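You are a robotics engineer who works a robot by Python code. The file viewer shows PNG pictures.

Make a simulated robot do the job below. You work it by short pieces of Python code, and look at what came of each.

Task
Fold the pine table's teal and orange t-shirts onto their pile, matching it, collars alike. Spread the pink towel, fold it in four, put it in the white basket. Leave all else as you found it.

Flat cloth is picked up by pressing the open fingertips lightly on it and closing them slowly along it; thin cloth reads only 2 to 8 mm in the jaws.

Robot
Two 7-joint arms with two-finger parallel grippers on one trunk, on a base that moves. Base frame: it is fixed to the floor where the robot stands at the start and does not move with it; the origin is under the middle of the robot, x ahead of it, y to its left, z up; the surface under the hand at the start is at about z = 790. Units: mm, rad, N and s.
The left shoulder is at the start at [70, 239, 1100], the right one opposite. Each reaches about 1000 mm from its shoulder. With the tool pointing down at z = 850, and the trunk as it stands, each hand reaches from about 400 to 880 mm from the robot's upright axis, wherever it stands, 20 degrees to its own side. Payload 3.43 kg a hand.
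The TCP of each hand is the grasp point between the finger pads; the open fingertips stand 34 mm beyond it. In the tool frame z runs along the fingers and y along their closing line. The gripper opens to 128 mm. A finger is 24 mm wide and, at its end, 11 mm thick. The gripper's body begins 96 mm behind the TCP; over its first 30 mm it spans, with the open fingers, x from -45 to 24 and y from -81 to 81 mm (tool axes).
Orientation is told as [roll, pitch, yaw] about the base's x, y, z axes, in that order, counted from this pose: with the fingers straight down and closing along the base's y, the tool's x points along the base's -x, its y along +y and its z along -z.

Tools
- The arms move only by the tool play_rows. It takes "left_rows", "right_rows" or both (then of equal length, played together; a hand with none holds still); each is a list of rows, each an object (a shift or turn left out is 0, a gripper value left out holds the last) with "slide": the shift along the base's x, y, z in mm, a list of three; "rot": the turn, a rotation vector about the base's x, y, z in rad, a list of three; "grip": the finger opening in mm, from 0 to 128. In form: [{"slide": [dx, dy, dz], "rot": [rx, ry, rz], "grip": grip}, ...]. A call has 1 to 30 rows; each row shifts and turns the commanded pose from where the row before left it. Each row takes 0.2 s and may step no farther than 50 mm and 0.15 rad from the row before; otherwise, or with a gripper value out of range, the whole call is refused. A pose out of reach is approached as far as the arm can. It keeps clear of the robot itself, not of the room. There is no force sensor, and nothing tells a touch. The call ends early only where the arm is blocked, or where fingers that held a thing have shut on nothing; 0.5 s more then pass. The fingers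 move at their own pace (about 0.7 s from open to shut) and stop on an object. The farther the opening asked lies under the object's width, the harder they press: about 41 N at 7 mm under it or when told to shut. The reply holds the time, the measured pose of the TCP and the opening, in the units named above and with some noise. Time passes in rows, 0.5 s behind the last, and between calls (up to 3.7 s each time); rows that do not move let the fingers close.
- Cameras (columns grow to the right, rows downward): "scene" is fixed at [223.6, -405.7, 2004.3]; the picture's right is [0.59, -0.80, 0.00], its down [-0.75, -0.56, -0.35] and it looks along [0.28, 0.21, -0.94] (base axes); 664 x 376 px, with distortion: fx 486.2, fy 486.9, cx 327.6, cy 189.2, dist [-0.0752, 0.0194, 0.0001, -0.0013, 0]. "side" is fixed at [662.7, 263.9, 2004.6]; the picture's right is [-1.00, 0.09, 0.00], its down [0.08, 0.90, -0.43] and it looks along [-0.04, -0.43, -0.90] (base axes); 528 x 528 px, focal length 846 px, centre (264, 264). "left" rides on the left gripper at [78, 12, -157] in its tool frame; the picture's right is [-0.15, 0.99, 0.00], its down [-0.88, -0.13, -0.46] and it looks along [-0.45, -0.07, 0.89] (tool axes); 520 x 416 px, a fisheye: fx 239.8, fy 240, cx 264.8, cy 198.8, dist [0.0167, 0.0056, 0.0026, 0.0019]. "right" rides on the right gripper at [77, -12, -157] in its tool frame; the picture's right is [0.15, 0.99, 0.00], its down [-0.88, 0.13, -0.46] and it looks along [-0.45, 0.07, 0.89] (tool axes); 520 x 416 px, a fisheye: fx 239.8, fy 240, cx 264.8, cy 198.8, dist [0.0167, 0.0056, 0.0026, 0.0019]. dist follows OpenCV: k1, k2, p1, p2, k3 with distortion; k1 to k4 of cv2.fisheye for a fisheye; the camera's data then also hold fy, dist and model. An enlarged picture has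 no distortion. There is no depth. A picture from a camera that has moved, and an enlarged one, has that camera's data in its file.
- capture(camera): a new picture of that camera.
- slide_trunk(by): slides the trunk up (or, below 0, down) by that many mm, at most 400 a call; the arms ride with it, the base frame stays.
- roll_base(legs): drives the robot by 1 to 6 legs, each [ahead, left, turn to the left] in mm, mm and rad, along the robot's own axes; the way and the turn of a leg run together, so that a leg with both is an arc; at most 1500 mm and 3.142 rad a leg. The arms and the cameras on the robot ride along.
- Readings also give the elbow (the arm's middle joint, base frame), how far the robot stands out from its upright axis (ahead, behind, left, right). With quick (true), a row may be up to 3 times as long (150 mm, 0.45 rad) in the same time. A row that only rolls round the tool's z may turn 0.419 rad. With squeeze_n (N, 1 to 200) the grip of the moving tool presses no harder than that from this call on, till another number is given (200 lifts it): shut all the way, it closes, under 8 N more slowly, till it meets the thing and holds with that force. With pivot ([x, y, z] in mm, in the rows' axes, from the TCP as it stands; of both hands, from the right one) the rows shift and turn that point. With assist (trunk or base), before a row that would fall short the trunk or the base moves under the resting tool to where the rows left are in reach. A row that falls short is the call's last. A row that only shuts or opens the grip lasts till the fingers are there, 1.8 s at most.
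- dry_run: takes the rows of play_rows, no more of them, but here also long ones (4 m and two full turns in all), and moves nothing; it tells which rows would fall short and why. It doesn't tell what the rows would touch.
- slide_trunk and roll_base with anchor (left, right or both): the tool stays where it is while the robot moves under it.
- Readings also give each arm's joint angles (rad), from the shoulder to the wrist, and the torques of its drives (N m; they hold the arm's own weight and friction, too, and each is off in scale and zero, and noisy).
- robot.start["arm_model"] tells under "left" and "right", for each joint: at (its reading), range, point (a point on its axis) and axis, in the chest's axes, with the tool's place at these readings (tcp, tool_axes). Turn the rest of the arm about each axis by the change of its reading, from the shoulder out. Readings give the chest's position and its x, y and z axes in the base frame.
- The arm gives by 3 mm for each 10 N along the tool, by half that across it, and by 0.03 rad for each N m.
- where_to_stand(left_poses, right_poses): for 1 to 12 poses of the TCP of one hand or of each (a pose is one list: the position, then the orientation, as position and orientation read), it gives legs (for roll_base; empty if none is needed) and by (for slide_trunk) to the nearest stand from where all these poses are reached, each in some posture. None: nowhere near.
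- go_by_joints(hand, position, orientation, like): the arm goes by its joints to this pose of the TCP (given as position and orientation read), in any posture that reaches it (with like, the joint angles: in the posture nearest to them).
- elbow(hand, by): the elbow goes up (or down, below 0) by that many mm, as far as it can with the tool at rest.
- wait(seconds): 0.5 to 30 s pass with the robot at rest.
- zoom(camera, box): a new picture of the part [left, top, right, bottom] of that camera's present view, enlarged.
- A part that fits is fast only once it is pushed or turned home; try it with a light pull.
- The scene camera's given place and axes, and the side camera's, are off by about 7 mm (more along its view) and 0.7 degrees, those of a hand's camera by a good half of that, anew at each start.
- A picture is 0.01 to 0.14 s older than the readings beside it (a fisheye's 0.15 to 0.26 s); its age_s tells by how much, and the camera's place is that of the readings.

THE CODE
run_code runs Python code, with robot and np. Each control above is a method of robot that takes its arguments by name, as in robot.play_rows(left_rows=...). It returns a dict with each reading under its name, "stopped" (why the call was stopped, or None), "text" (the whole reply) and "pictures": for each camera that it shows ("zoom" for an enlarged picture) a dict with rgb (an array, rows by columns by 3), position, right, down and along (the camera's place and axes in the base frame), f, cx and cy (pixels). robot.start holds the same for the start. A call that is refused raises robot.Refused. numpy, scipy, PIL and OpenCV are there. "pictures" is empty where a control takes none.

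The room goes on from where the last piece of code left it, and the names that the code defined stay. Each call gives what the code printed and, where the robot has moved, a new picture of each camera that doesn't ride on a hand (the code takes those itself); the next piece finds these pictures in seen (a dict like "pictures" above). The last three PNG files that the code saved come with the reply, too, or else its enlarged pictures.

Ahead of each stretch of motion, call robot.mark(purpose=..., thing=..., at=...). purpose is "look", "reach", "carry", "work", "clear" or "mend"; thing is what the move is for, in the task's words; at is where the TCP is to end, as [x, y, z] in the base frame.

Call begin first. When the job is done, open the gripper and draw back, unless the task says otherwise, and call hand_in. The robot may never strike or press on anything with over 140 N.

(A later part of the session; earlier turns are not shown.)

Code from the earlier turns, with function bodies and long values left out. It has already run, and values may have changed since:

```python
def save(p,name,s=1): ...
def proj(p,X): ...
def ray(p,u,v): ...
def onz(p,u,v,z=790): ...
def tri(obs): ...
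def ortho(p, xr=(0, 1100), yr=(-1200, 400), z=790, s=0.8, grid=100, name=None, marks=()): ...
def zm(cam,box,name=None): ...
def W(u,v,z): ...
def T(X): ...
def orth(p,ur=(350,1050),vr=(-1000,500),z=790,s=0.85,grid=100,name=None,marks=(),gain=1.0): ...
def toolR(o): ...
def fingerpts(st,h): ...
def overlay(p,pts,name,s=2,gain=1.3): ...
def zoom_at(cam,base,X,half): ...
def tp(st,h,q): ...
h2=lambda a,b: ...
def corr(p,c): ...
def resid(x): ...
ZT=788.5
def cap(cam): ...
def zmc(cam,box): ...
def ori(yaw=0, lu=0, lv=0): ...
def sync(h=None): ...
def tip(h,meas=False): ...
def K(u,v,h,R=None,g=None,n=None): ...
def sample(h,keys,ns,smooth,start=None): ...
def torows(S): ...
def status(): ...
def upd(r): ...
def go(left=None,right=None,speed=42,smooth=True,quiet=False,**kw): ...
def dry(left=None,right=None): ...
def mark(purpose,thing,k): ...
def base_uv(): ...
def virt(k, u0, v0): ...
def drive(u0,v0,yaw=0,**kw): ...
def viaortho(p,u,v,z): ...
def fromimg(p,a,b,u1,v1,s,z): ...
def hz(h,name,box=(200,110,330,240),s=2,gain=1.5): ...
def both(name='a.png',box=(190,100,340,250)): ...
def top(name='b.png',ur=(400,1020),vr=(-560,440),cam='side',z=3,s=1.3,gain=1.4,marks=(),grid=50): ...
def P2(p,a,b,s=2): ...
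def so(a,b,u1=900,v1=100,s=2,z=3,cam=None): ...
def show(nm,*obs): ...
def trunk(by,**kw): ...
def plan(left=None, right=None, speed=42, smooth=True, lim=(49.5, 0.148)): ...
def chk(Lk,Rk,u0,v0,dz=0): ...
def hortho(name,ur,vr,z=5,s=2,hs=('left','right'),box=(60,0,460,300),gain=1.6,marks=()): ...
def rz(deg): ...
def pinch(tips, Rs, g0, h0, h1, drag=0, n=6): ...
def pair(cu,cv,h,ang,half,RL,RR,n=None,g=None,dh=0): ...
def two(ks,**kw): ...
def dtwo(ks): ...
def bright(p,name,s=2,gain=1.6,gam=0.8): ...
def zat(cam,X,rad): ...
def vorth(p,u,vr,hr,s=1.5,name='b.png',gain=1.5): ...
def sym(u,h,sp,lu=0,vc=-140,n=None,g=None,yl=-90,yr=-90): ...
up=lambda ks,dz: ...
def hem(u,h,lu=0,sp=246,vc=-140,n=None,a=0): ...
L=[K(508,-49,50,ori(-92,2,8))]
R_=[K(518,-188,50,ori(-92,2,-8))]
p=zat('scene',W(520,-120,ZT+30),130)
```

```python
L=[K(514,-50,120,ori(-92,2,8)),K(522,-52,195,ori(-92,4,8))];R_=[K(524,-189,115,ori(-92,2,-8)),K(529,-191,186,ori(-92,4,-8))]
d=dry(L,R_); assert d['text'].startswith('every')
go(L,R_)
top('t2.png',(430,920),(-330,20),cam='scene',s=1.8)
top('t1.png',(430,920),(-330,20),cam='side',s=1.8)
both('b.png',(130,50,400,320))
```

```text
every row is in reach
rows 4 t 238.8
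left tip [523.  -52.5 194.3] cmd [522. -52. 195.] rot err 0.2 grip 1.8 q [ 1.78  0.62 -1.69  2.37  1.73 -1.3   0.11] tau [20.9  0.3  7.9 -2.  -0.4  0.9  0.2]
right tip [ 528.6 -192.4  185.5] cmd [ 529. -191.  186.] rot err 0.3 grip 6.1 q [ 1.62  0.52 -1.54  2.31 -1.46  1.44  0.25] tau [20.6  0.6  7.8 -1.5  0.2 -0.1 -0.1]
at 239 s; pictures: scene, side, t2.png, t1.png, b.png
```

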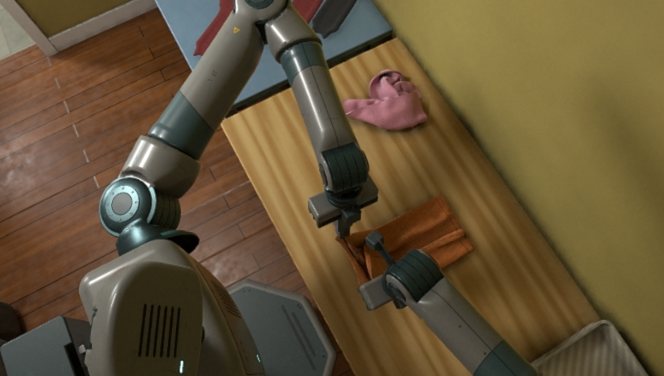

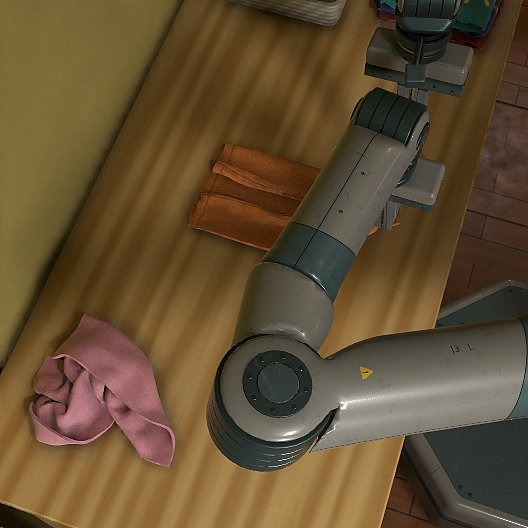

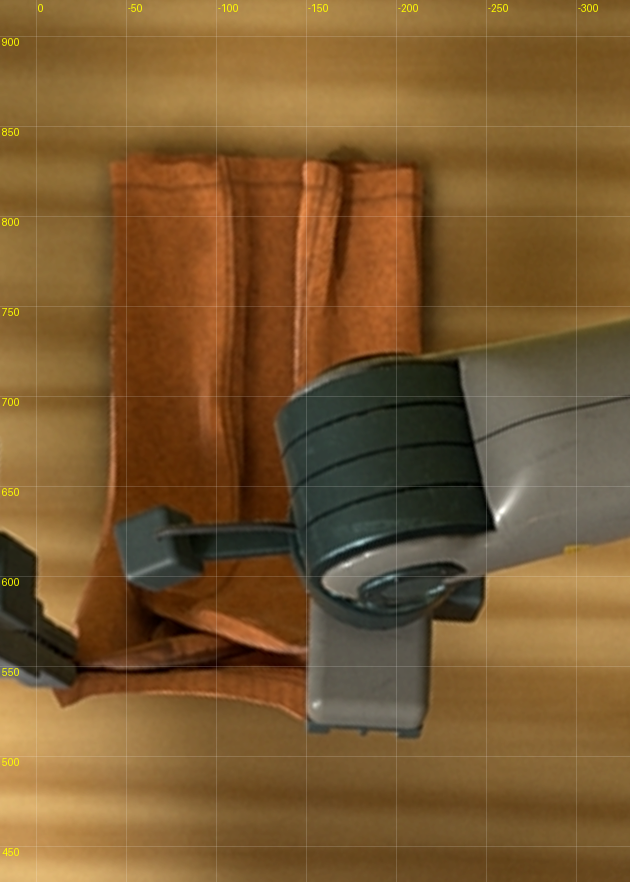

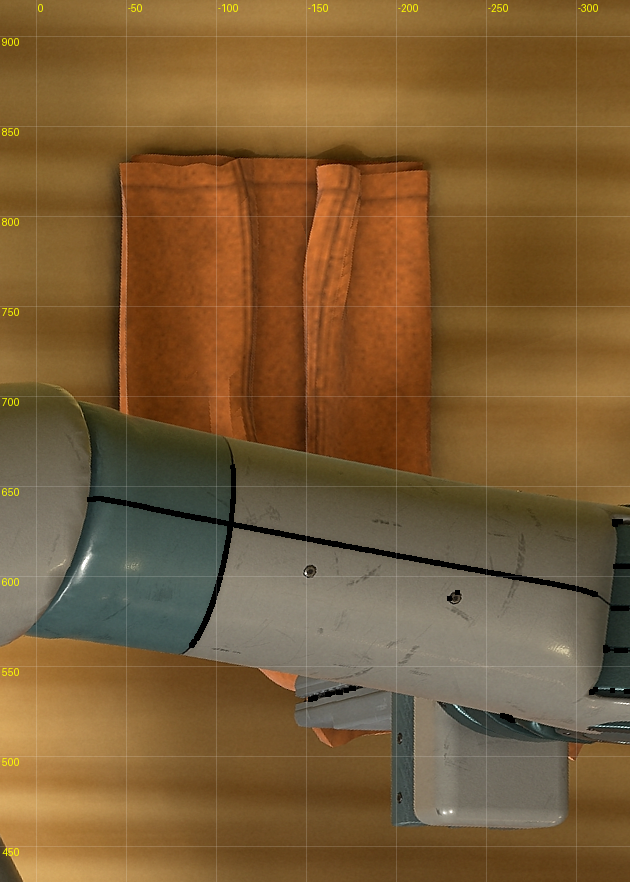

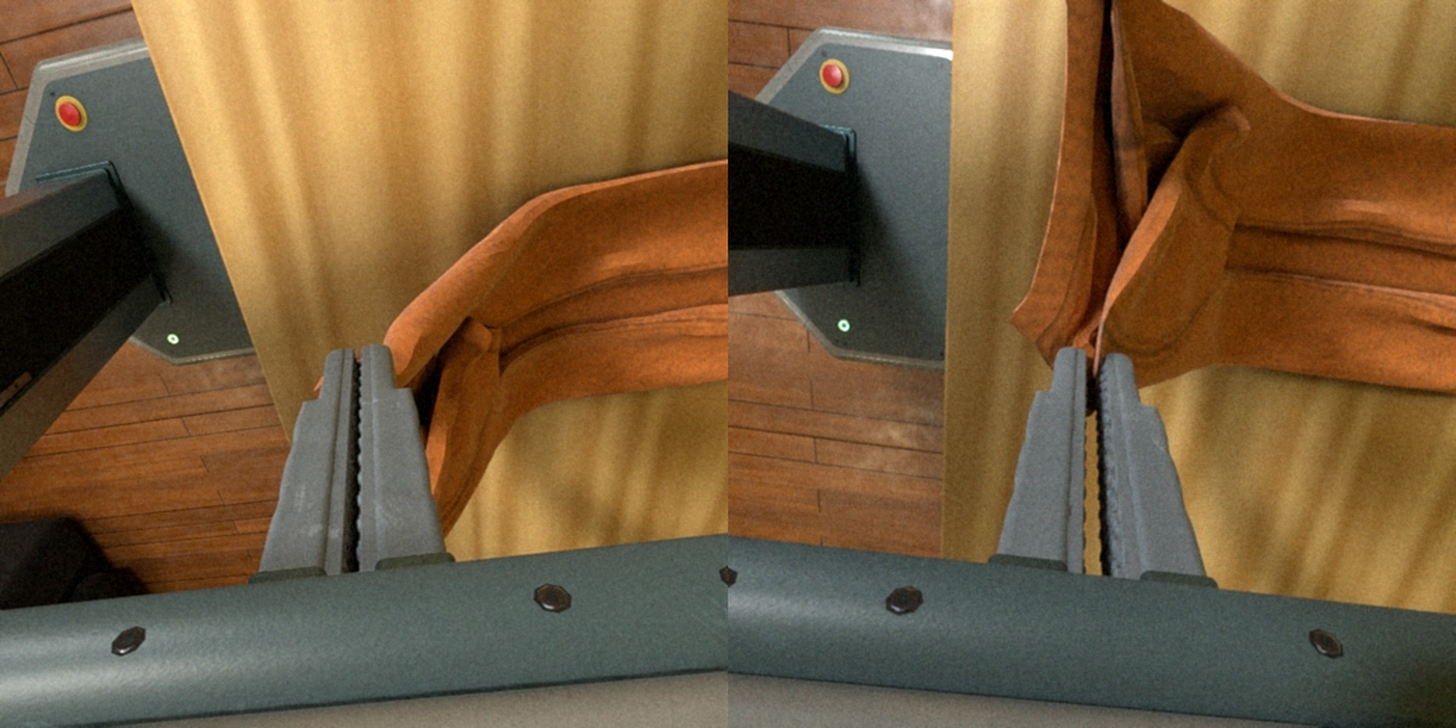

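```python
L=[K(620,-55,178,ori(-91,10,8)),K(720,-57,135,ori(-90,18,8)),K(783,-58,78,ori(-90,25,8)),K(806,-58,38,ori(-90,28,8))]
R_=[K(620,-194,170,ori(-91,10,-8)),K(715,-197,129,ori(-90,18,-8)),K(776,-198,76,ori(-90,25,-8)),K(798,-198,38,ori(-90,28,-8))]
d=dry(L,R_); assert d['text'].startswith('every')
go(L,R_)
top('t2.png',(560,900),(-300,30),cam='scene',s=2.2)
top('t1.png',(560,900),(-300,30),cam='side',s=2.2)
both('b.png',(110,30,420,340))
```

```text
every row is in reach
rows 11 t 243.1
left tip [809.4 -59.3  36.8] cmd [806. -58.  38.] rot err 0.1 grip 1.8 q [ 1.4   0.05 -1.74  0.48  1.98 -1.72 -1.14] tau [30.6  0.6  4.2 -1.3 -0.3  0.2  0.3]
right tip [ 798.  -199.3   37.8] cmd [ 798. -198.   38.] rot err 0.1 grip 6.1 q [ 1.37  0.06 -1.59  0.59 -1.3   1.74 -1.04] tau [29.4 -0.3  4.7  0.   0.4  0.3 -0. ]
at 243 s; pictures: scene, side, t2.png, t1.png, b.png
```

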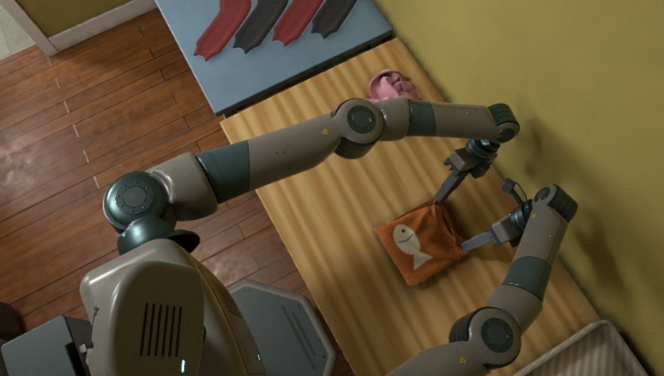

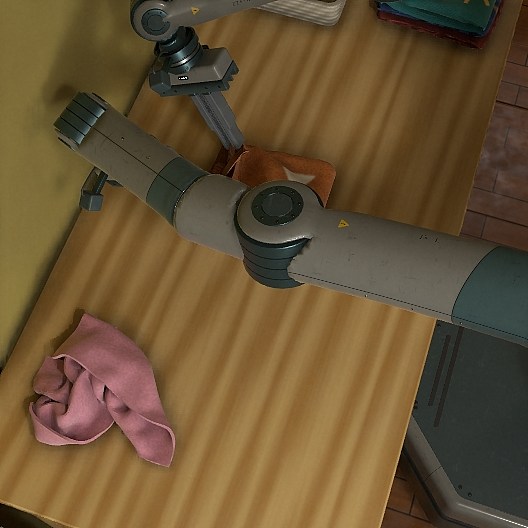

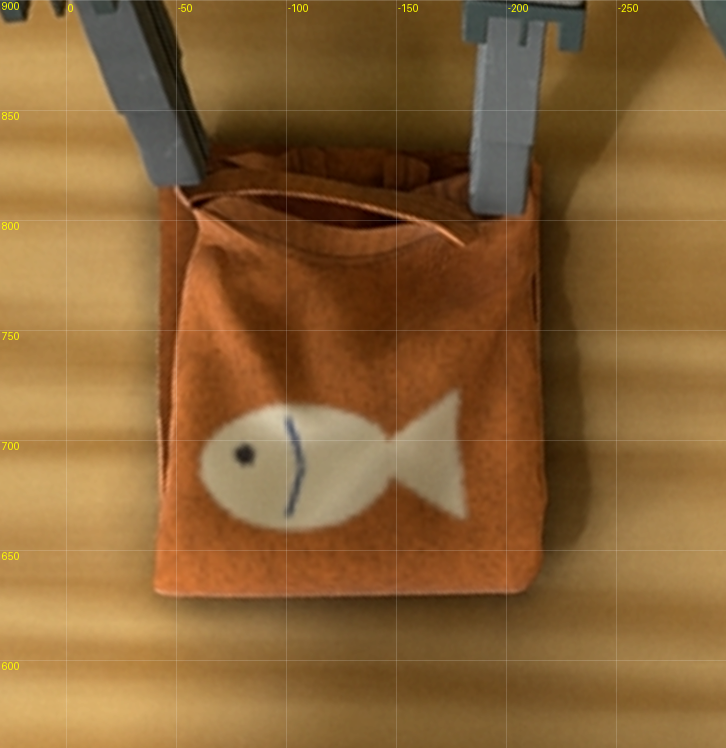

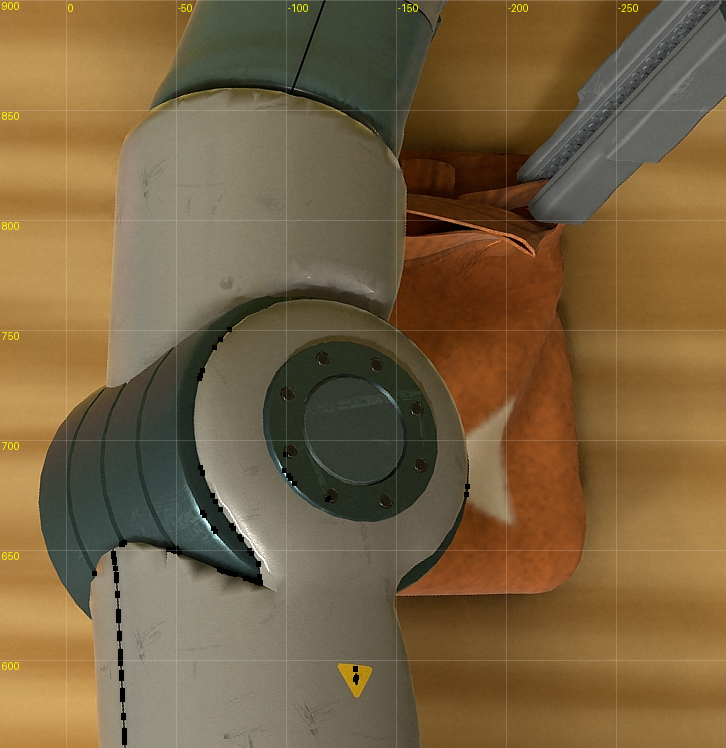

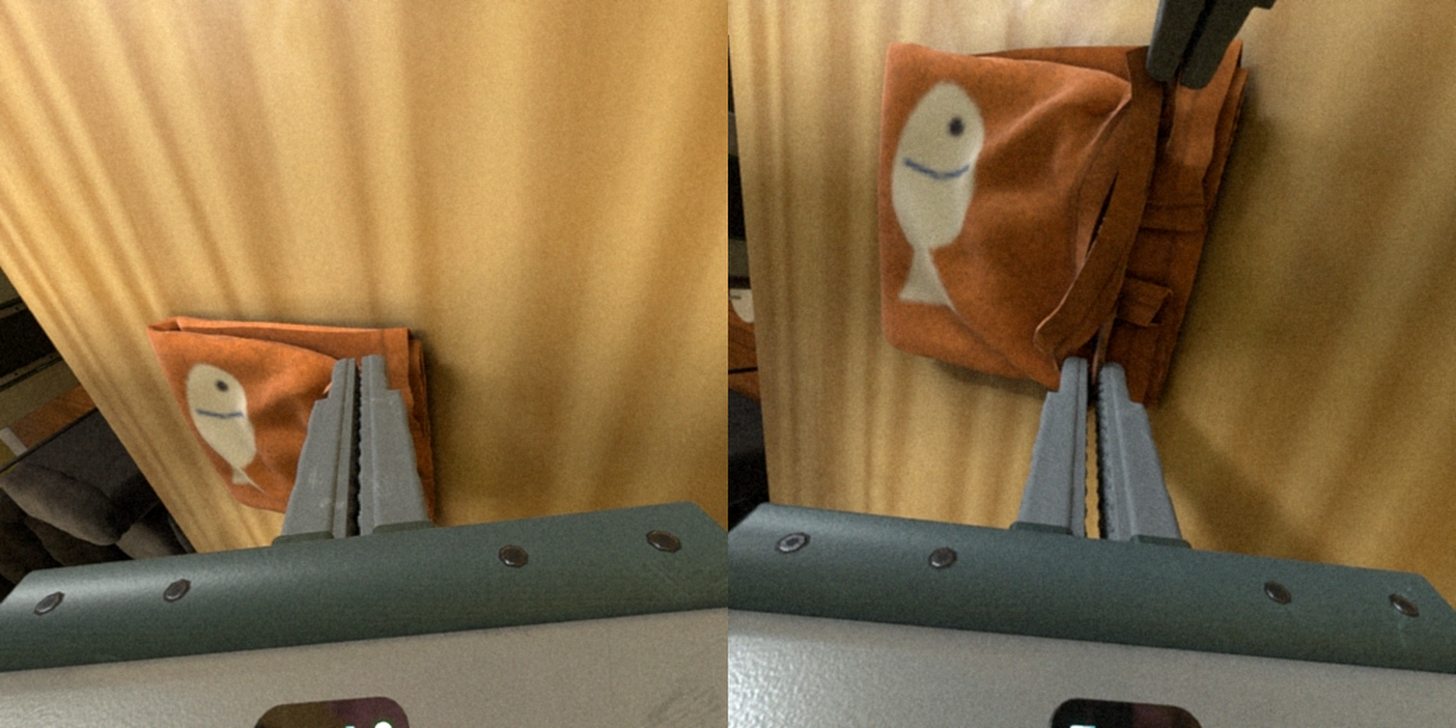

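```python
mark('clear','orange t-shirt',(806,-55,33))
L=[K(806,-54,33,None,None,n=1),K(806,-54,33,None,22,n=2),K(806,-54,33,None,22,n=1)]
R_=[K(799,-197,33,None,None,n=1),K(799,-197,33,None,22,n=2),K(799,-197,33,None,22,n=1)]
go(L,R_,smooth=False)
top('t2.png',(600,900),(-260,0),cam='scene',s=2.8,gain=1.7)
both('b.png',(150,60,380,290))
```

```text
rows 4 t 249.4
left tip [809.5 -55.   31.6] cmd [806. -54.  33.] rot err 0.3 grip 22.0 q [ 1.39  0.04 -1.74  0.46  1.97 -1.73 -1.17] tau [30.6  1.2  4.7 -2.5 -0.2  0.3  0.4]
right tip [ 799.3 -198.    32.4] cmd [ 799. -197.   33.] rot err 0.1 grip 22.3 q [ 1.36  0.04 -1.59  0.54 -1.3   1.74 -1.07] tau [28.7 -1.3  4.1 -0.2  0.4  0.4 -0. ]
at 249 s; pictures: scene, side, t2.png, b.png
```

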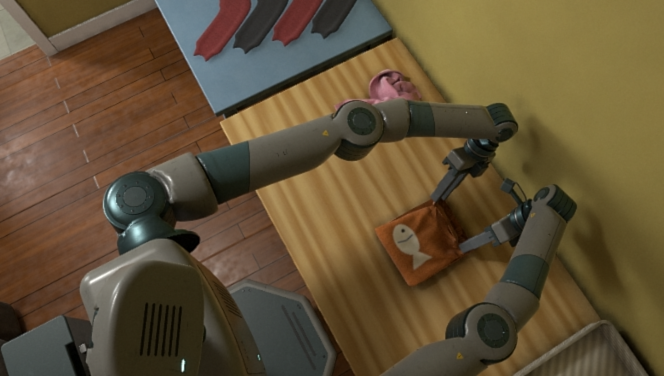

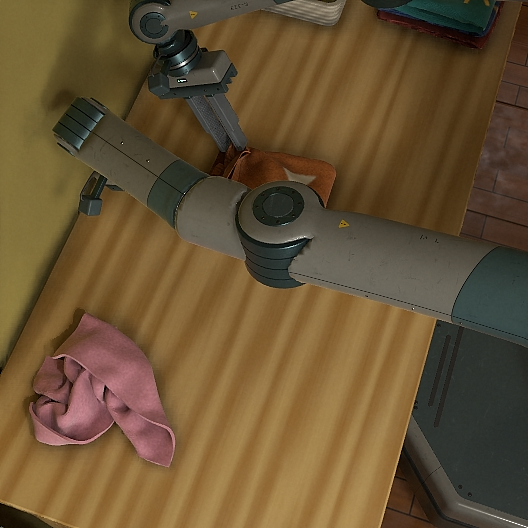

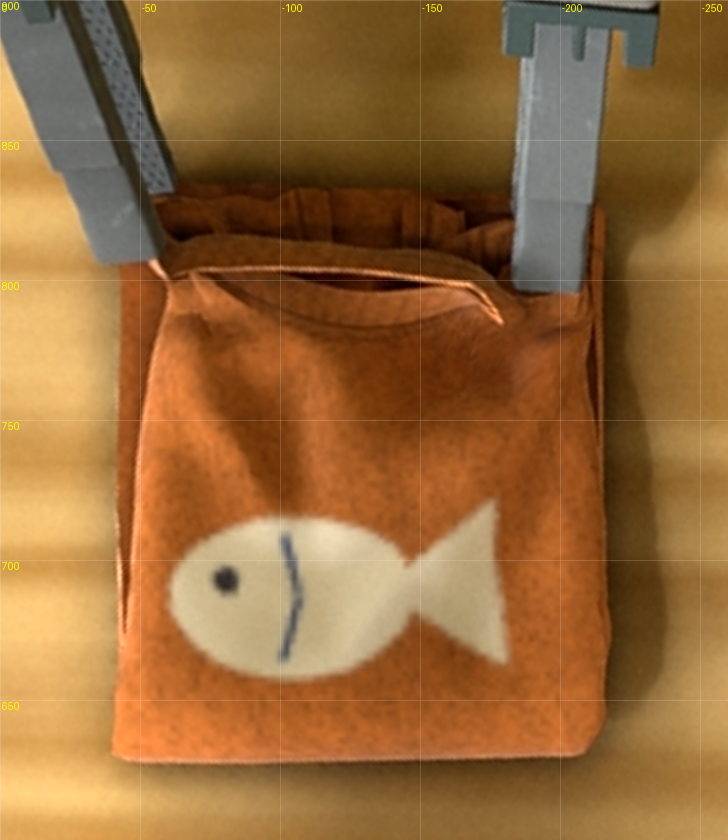

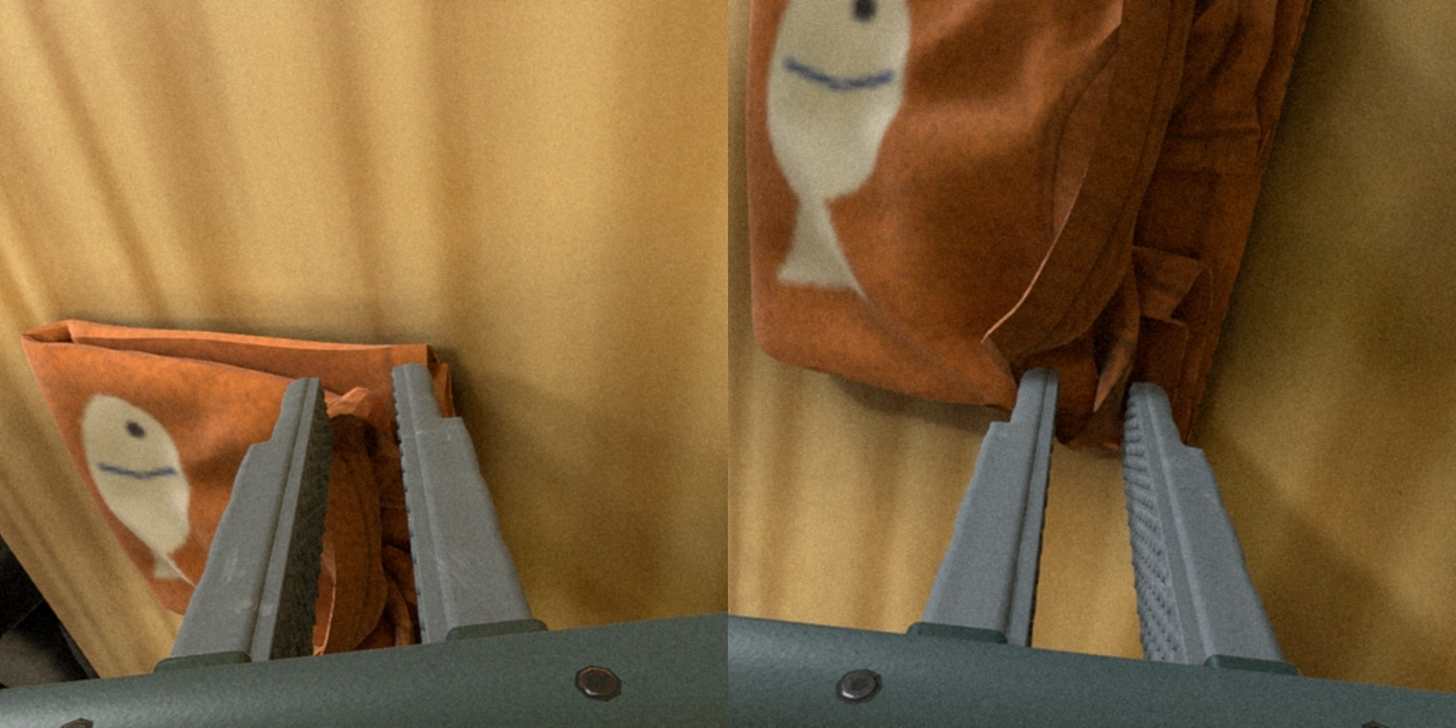

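```python
X=W(795,-130,ZT+30)
pa=zat('scene',X,70); bright(pa,'a.png',1.6,2)
pb=zat('right',X,95); bright(pb,'b.png',1.6,2)
pc=zat('side',W(795,-180,ZT+30),50); bright(pc,'c.png',1.4,2)
```

```text
at 249 s; pictures: a.png, b.png, c.png
```

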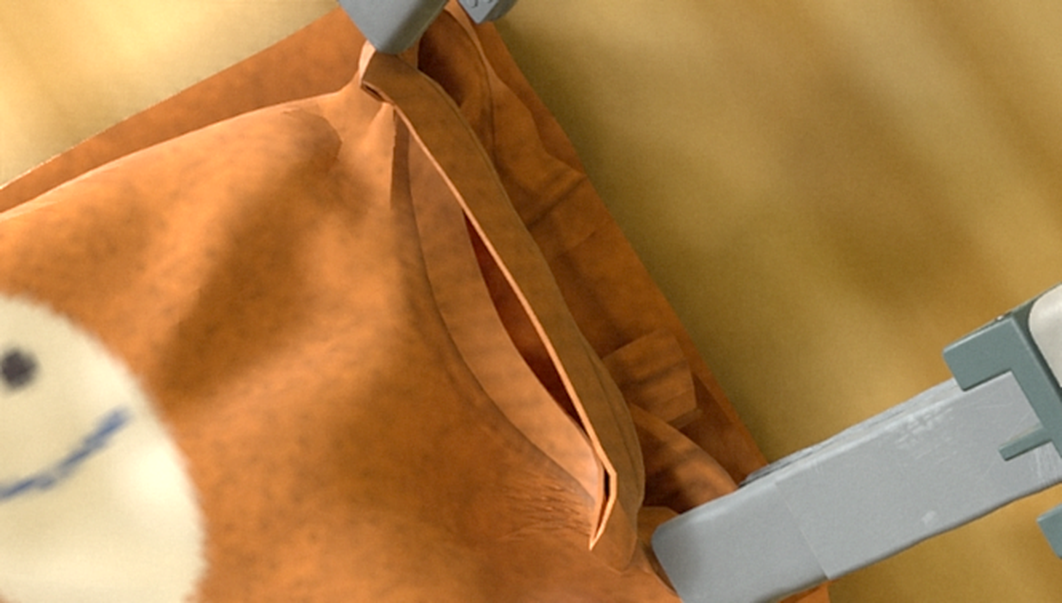

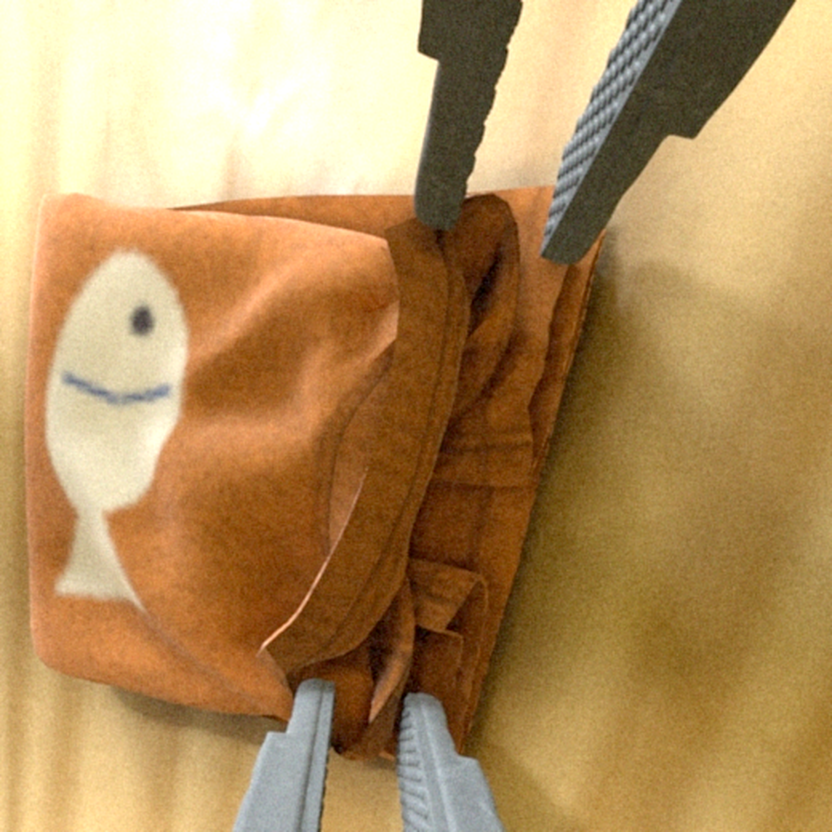

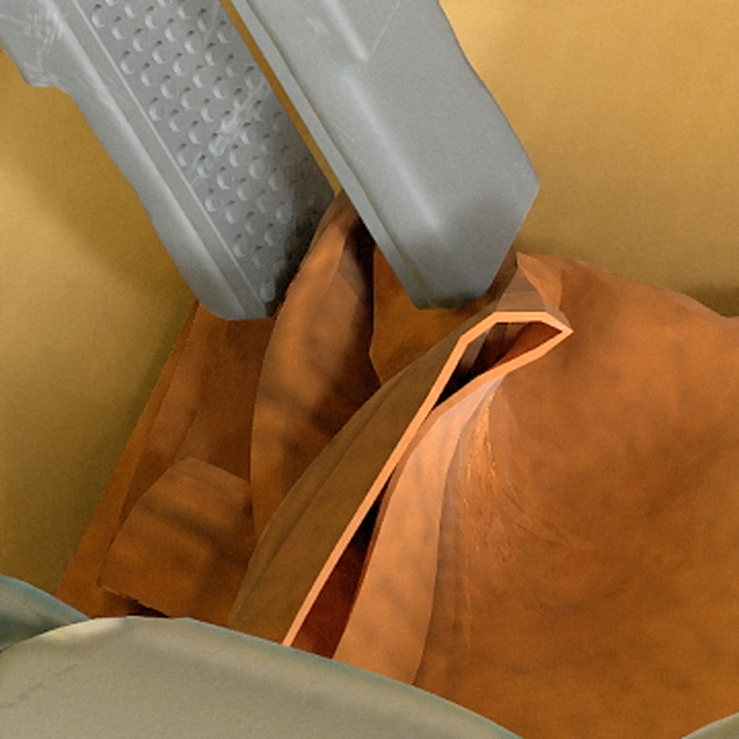

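```python
show('r tip',P2(pa,591,547,1.6),P2(pb,260,651,1.6),P2(pc,570,330,1.4))
show('l tip',P2(pa,362,84,1.6),P2(pb,387,232,1.6))
show('front collar cross',P2(pa,465,210,1.6),P2(pb,366,468,1.6))
show('eye',P2(pa,15,368,1.6),P2(pb,142,320,1.6))
show('gill end',P2(pa,128,410,1.6),P2(pb,172,392,1.6))
show('r neck pt',P2(pa,627,568,1.6),P2(pb,287,672,1.6),P2(pc,520,254,1.4))
show('tab',P2(pa,696,410,1.6),P2(pb,462,634,1.6))
```

```text
r tip [ 768.  -182.    51.8] [array([-2. , -3.4]), array([0.1, 3.1]), array([0.9, 1.8])]
l tip [784.9 -69.2  45. ] [array([0.1, 0.2]), array([ 0.1, -0.4])]
front collar cross [ 788.9 -114.4   44.3] [array([14.2, 22.3]), array([  2. , -23.4])]
eye [685.9 -85.2  28.5] [array([0.5, 1. ]), array([-0., -1.])]
gill end [ 702.6 -106.1   29.4] [array([1. , 1.8]), array([-0. , -1.6])]
r neck pt [ 776.1 -189.2   49.2] [array([ 4.8, -8.1]), array([-2.4,  7.6]), array([ 8.5, 20.2])]
tab [ 819.1 -165.1   14.9] [array([-0.5, -0.7]), array([-0. ,  0.6])]
at 249 s; pictures: none, as the robot has not moved
```

```python
mark('work','orange t-shirt',(858,-64,25))
L=[K(803,-58,56,ori(-90,14,8),56,n=3),K(797,-66,44,ori(-90,0,8),56,n=2),K(800,-66,35,None,56,n=1),K(826,-64,29,None,56,n=2),K(858,-62,25,None,56,n=2),K(858,-60,48,None,56,n=1)]
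R_=[K(794,-194,62,ori(-90,14,-8),56,n=3),K(781,-180,50,ori(-90,0,-8),56,n=2),K(785,-179,39,None,56,n=1),K(820,-178,31,None,56,n=2),K(856,-180,25,None,56,n=2),K(856,-190,48,None,56,n=1)]
d=dry(L,R_); assert d['text'].startswith('every')
go(L,R_,smooth=False)
top('t2.png',(600,900),(-260,0),cam='scene',s=2.8,gain=1.7)
both('b.png',(130,40,400,310))
hortho('c.png',(600,900),(-260,0),z=18,s=2.6,hs=('left','right'),box=(0,0,520,416))
```

```text
every row is in reach
rows 11 t 252.9
left tip [859.3 -60.8  48.1] cmd [858. -60.  48.] rot err 0.2 grip 55.8 q [ 1.51  0.32 -1.78  1.17  1.7  -1.22 -0.74] tau [29.2  1.4  8.3 -2.2 -0.5  0.7  0.3]
right tip [ 854.5 -190.8   47.7] cmd [ 856. -190.   48.] rot err 0.3 grip 56.2 q [ 1.44  0.27 -1.64  1.14 -1.56  1.32 -0.71] tau [27.6 -0.4  7.8 -0.2  0.1 -0.1 -0. ]
at 253 s; pictures: scene, side, t2.png, b.png, c.png
```

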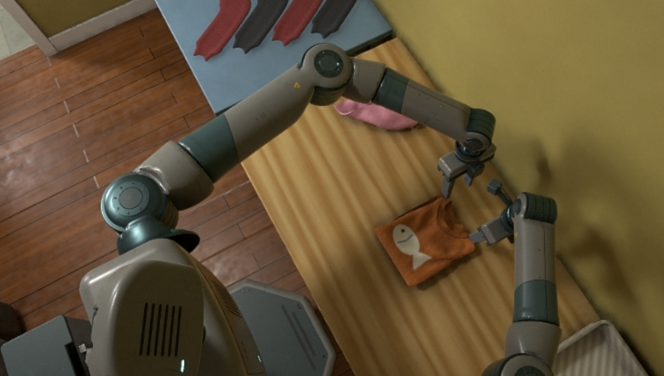

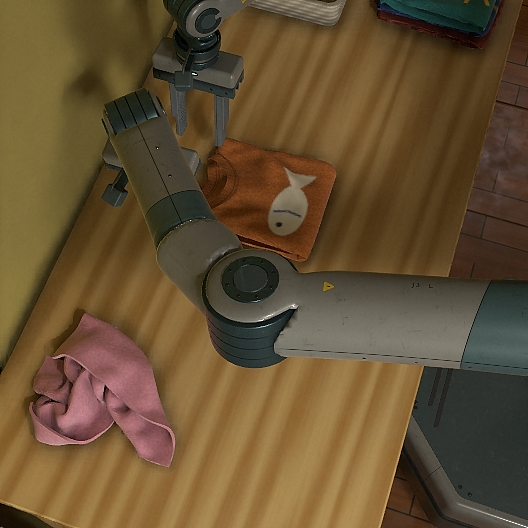

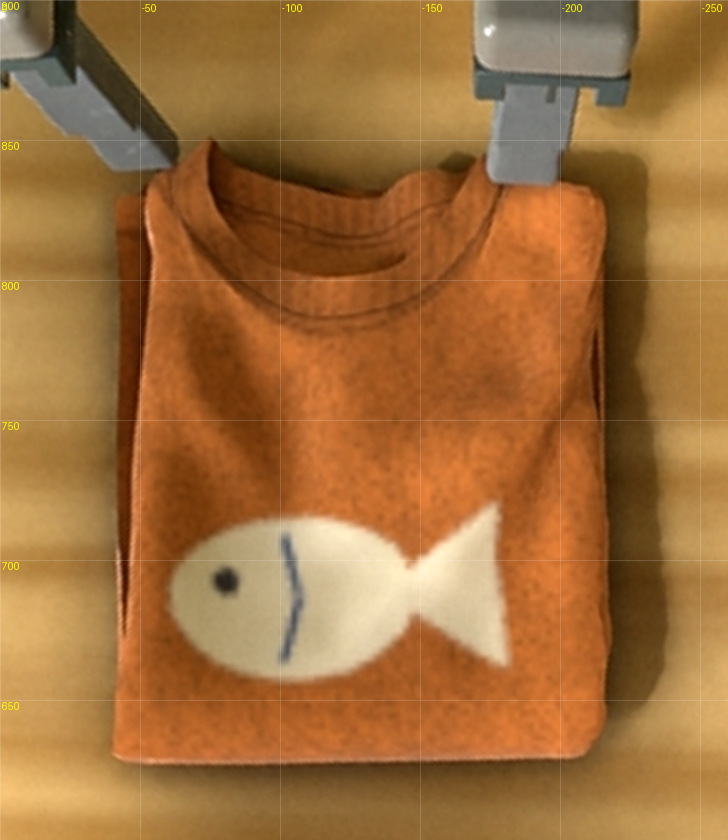

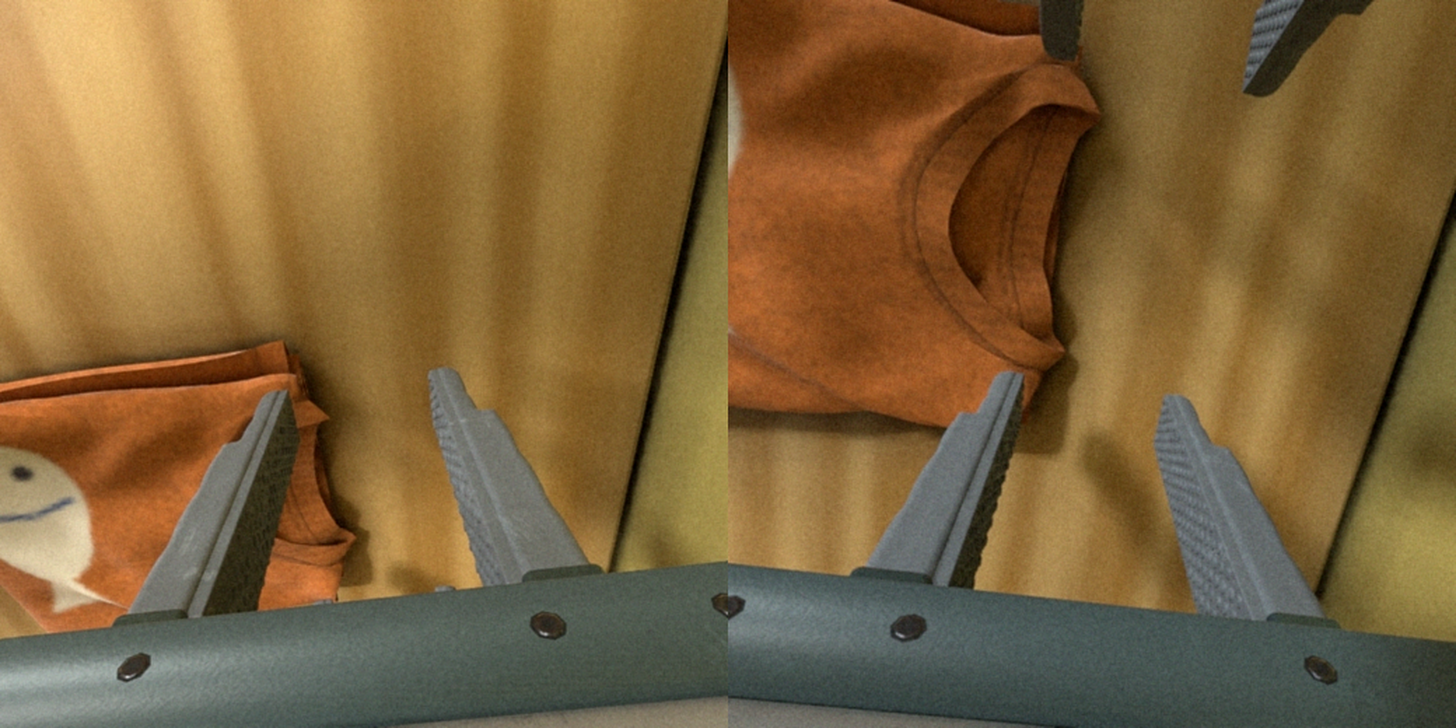

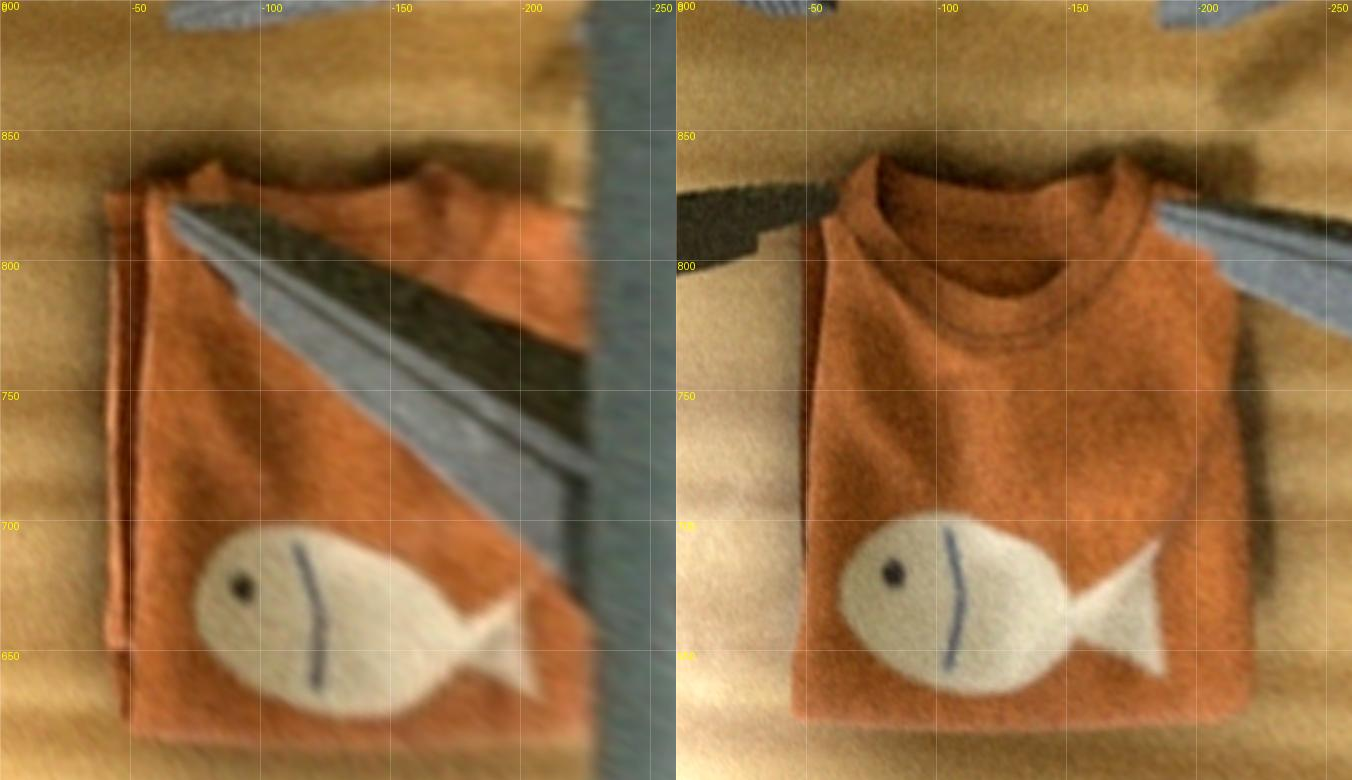

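```python
mark('reach','orange t-shirt',(813,-64,4))
L=[K(815,-64,46,ori(-90,5,8),56,n=2),K(813,-64,22,None,56,n=1),K(813,-64,4.5,None,56,n=2)]
R_=[K(810,-201,46,ori(-90,5,-8),56,n=2),K(808,-201,22,None,56,n=1),K(808,-201,4.5,None,56,n=2)]
go(L,R_,smooth=False)
both('b.png',(150,60,380,290))
top('t2.png',(600,900),(-260,0),cam='scene',s=2.8,gain=1.7)
```

```text
rows 5 t 254.4
left tip [814.  -64.7   6.8] cmd [813.  -64.    4.5] rot err 0.2 grip 55.8 q [ 1.46  0.33 -1.82  1.23  1.73 -1.21 -0.71] tau [25.4  1.5  8.1 -1.9 -0.3  0.6  0.2]
right tip [ 806.3 -202.2    6.4] cmd [ 808.  -201.     4.5] rot err 0.4 grip 56.2 q [ 1.38  0.32 -1.66  1.24 -1.54  1.32 -0.68] tau [23.9  0.   6.5 -0.4  0.   0.  -0.1]
at 255 s; pictures: scene, side, b.png, t2.png
```

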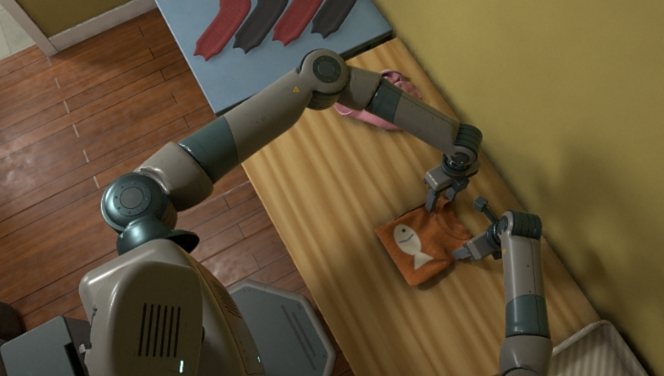

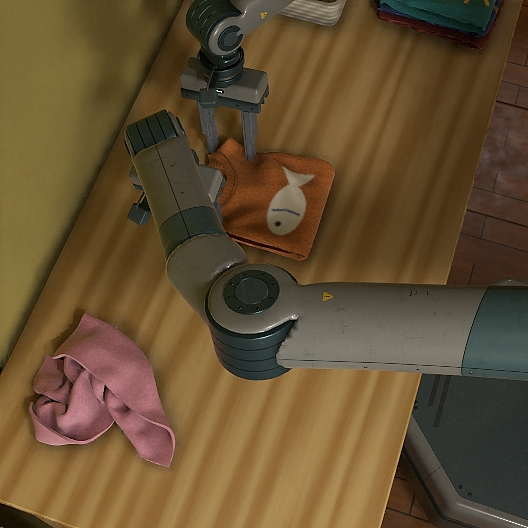

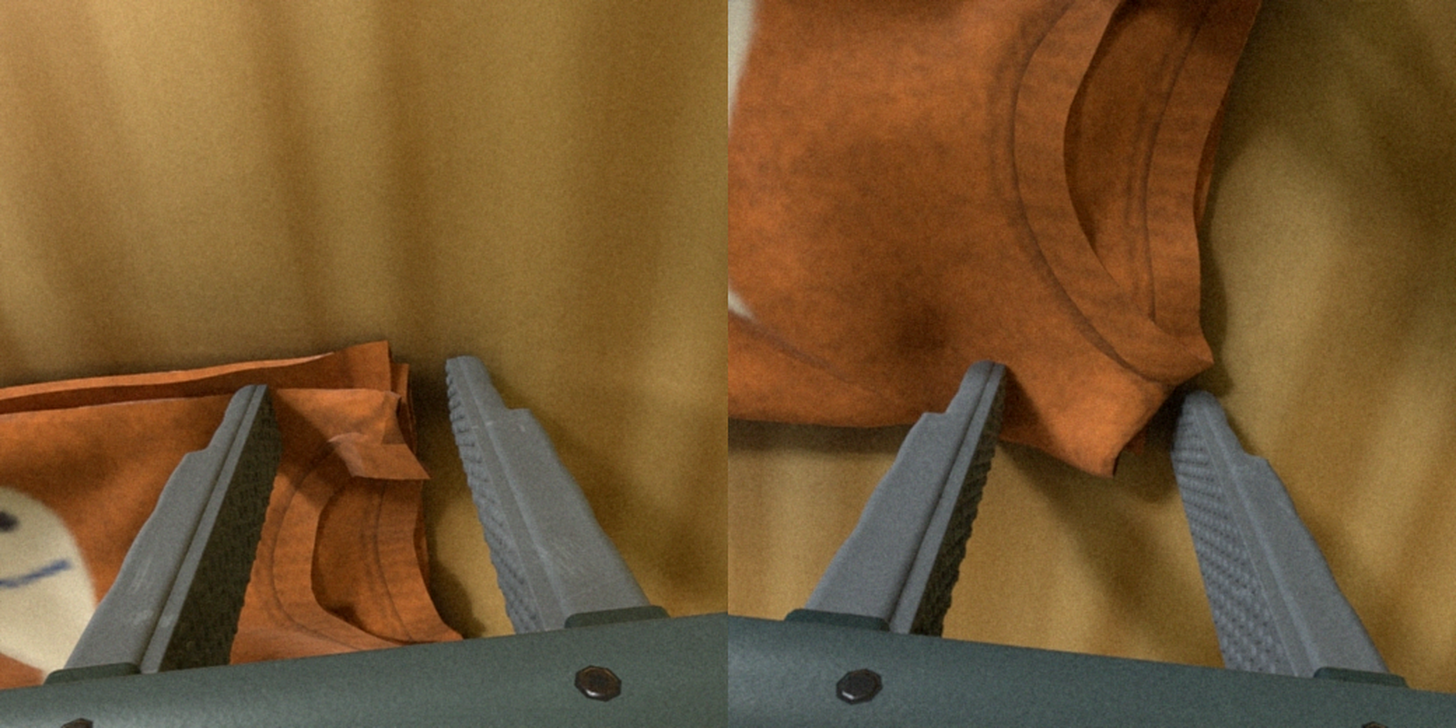

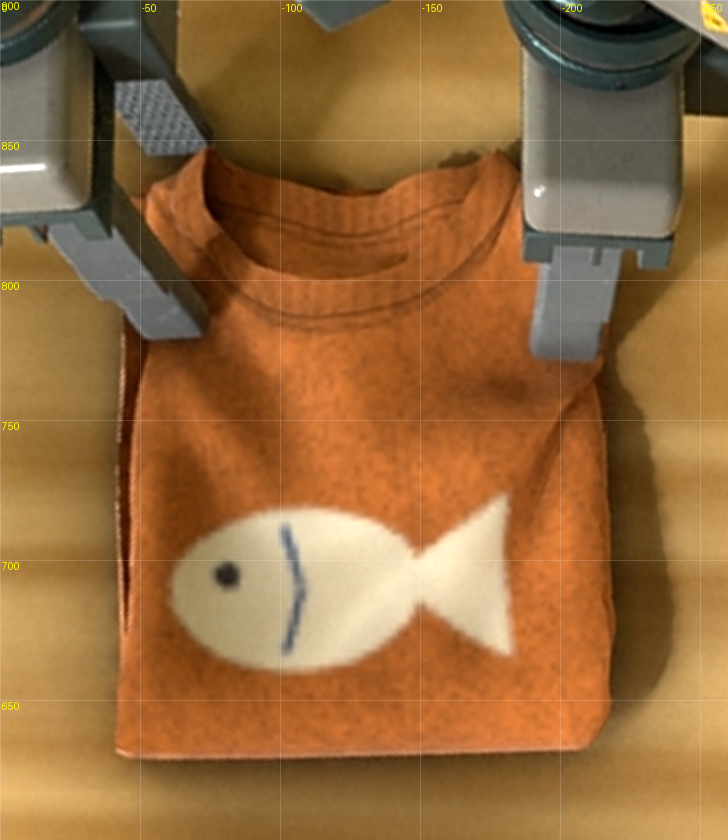

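```python
mark('work','orange t-shirt',(788,-64,2))
go(**pinch({'left':(813,-64,(-1,0)),'right':(808,-201,(-1,0))},{},56,4.5,2.5,2,6),smooth=False)
both('b.png',(150,60,380,290))
top('t2.png',(600,900),(-260,0),cam='scene',s=2.8,gain=1.7)
top('t1.png',(400,760),(-800,-480),cam='side',s=2.4,z=60,gain=1.7)
```

```text
rows 9 t 261.3
left tip [791.7 -65.9   7.8] cmd [789.  -64.    2.5] rot err 0.5 grip 7.9 q [ 1.46  0.37 -1.82  1.34  1.7  -1.19 -0.64] tau [21.6  1.3  4.3 -0.4 -0.5 -0.1  0.2]
right tip [ 784.5 -201.4    7.8] cmd [ 784.  -201.     2.5] rot err 0.4 grip 8.6 q [ 1.38  0.36 -1.66  1.34 -1.56  1.3  -0.6 ] tau [20.   0.5  4.   0.6  0.3  0.5 -0. ]
at 261 s; pictures: scene, side, b.png, t2.png, t1.png
```

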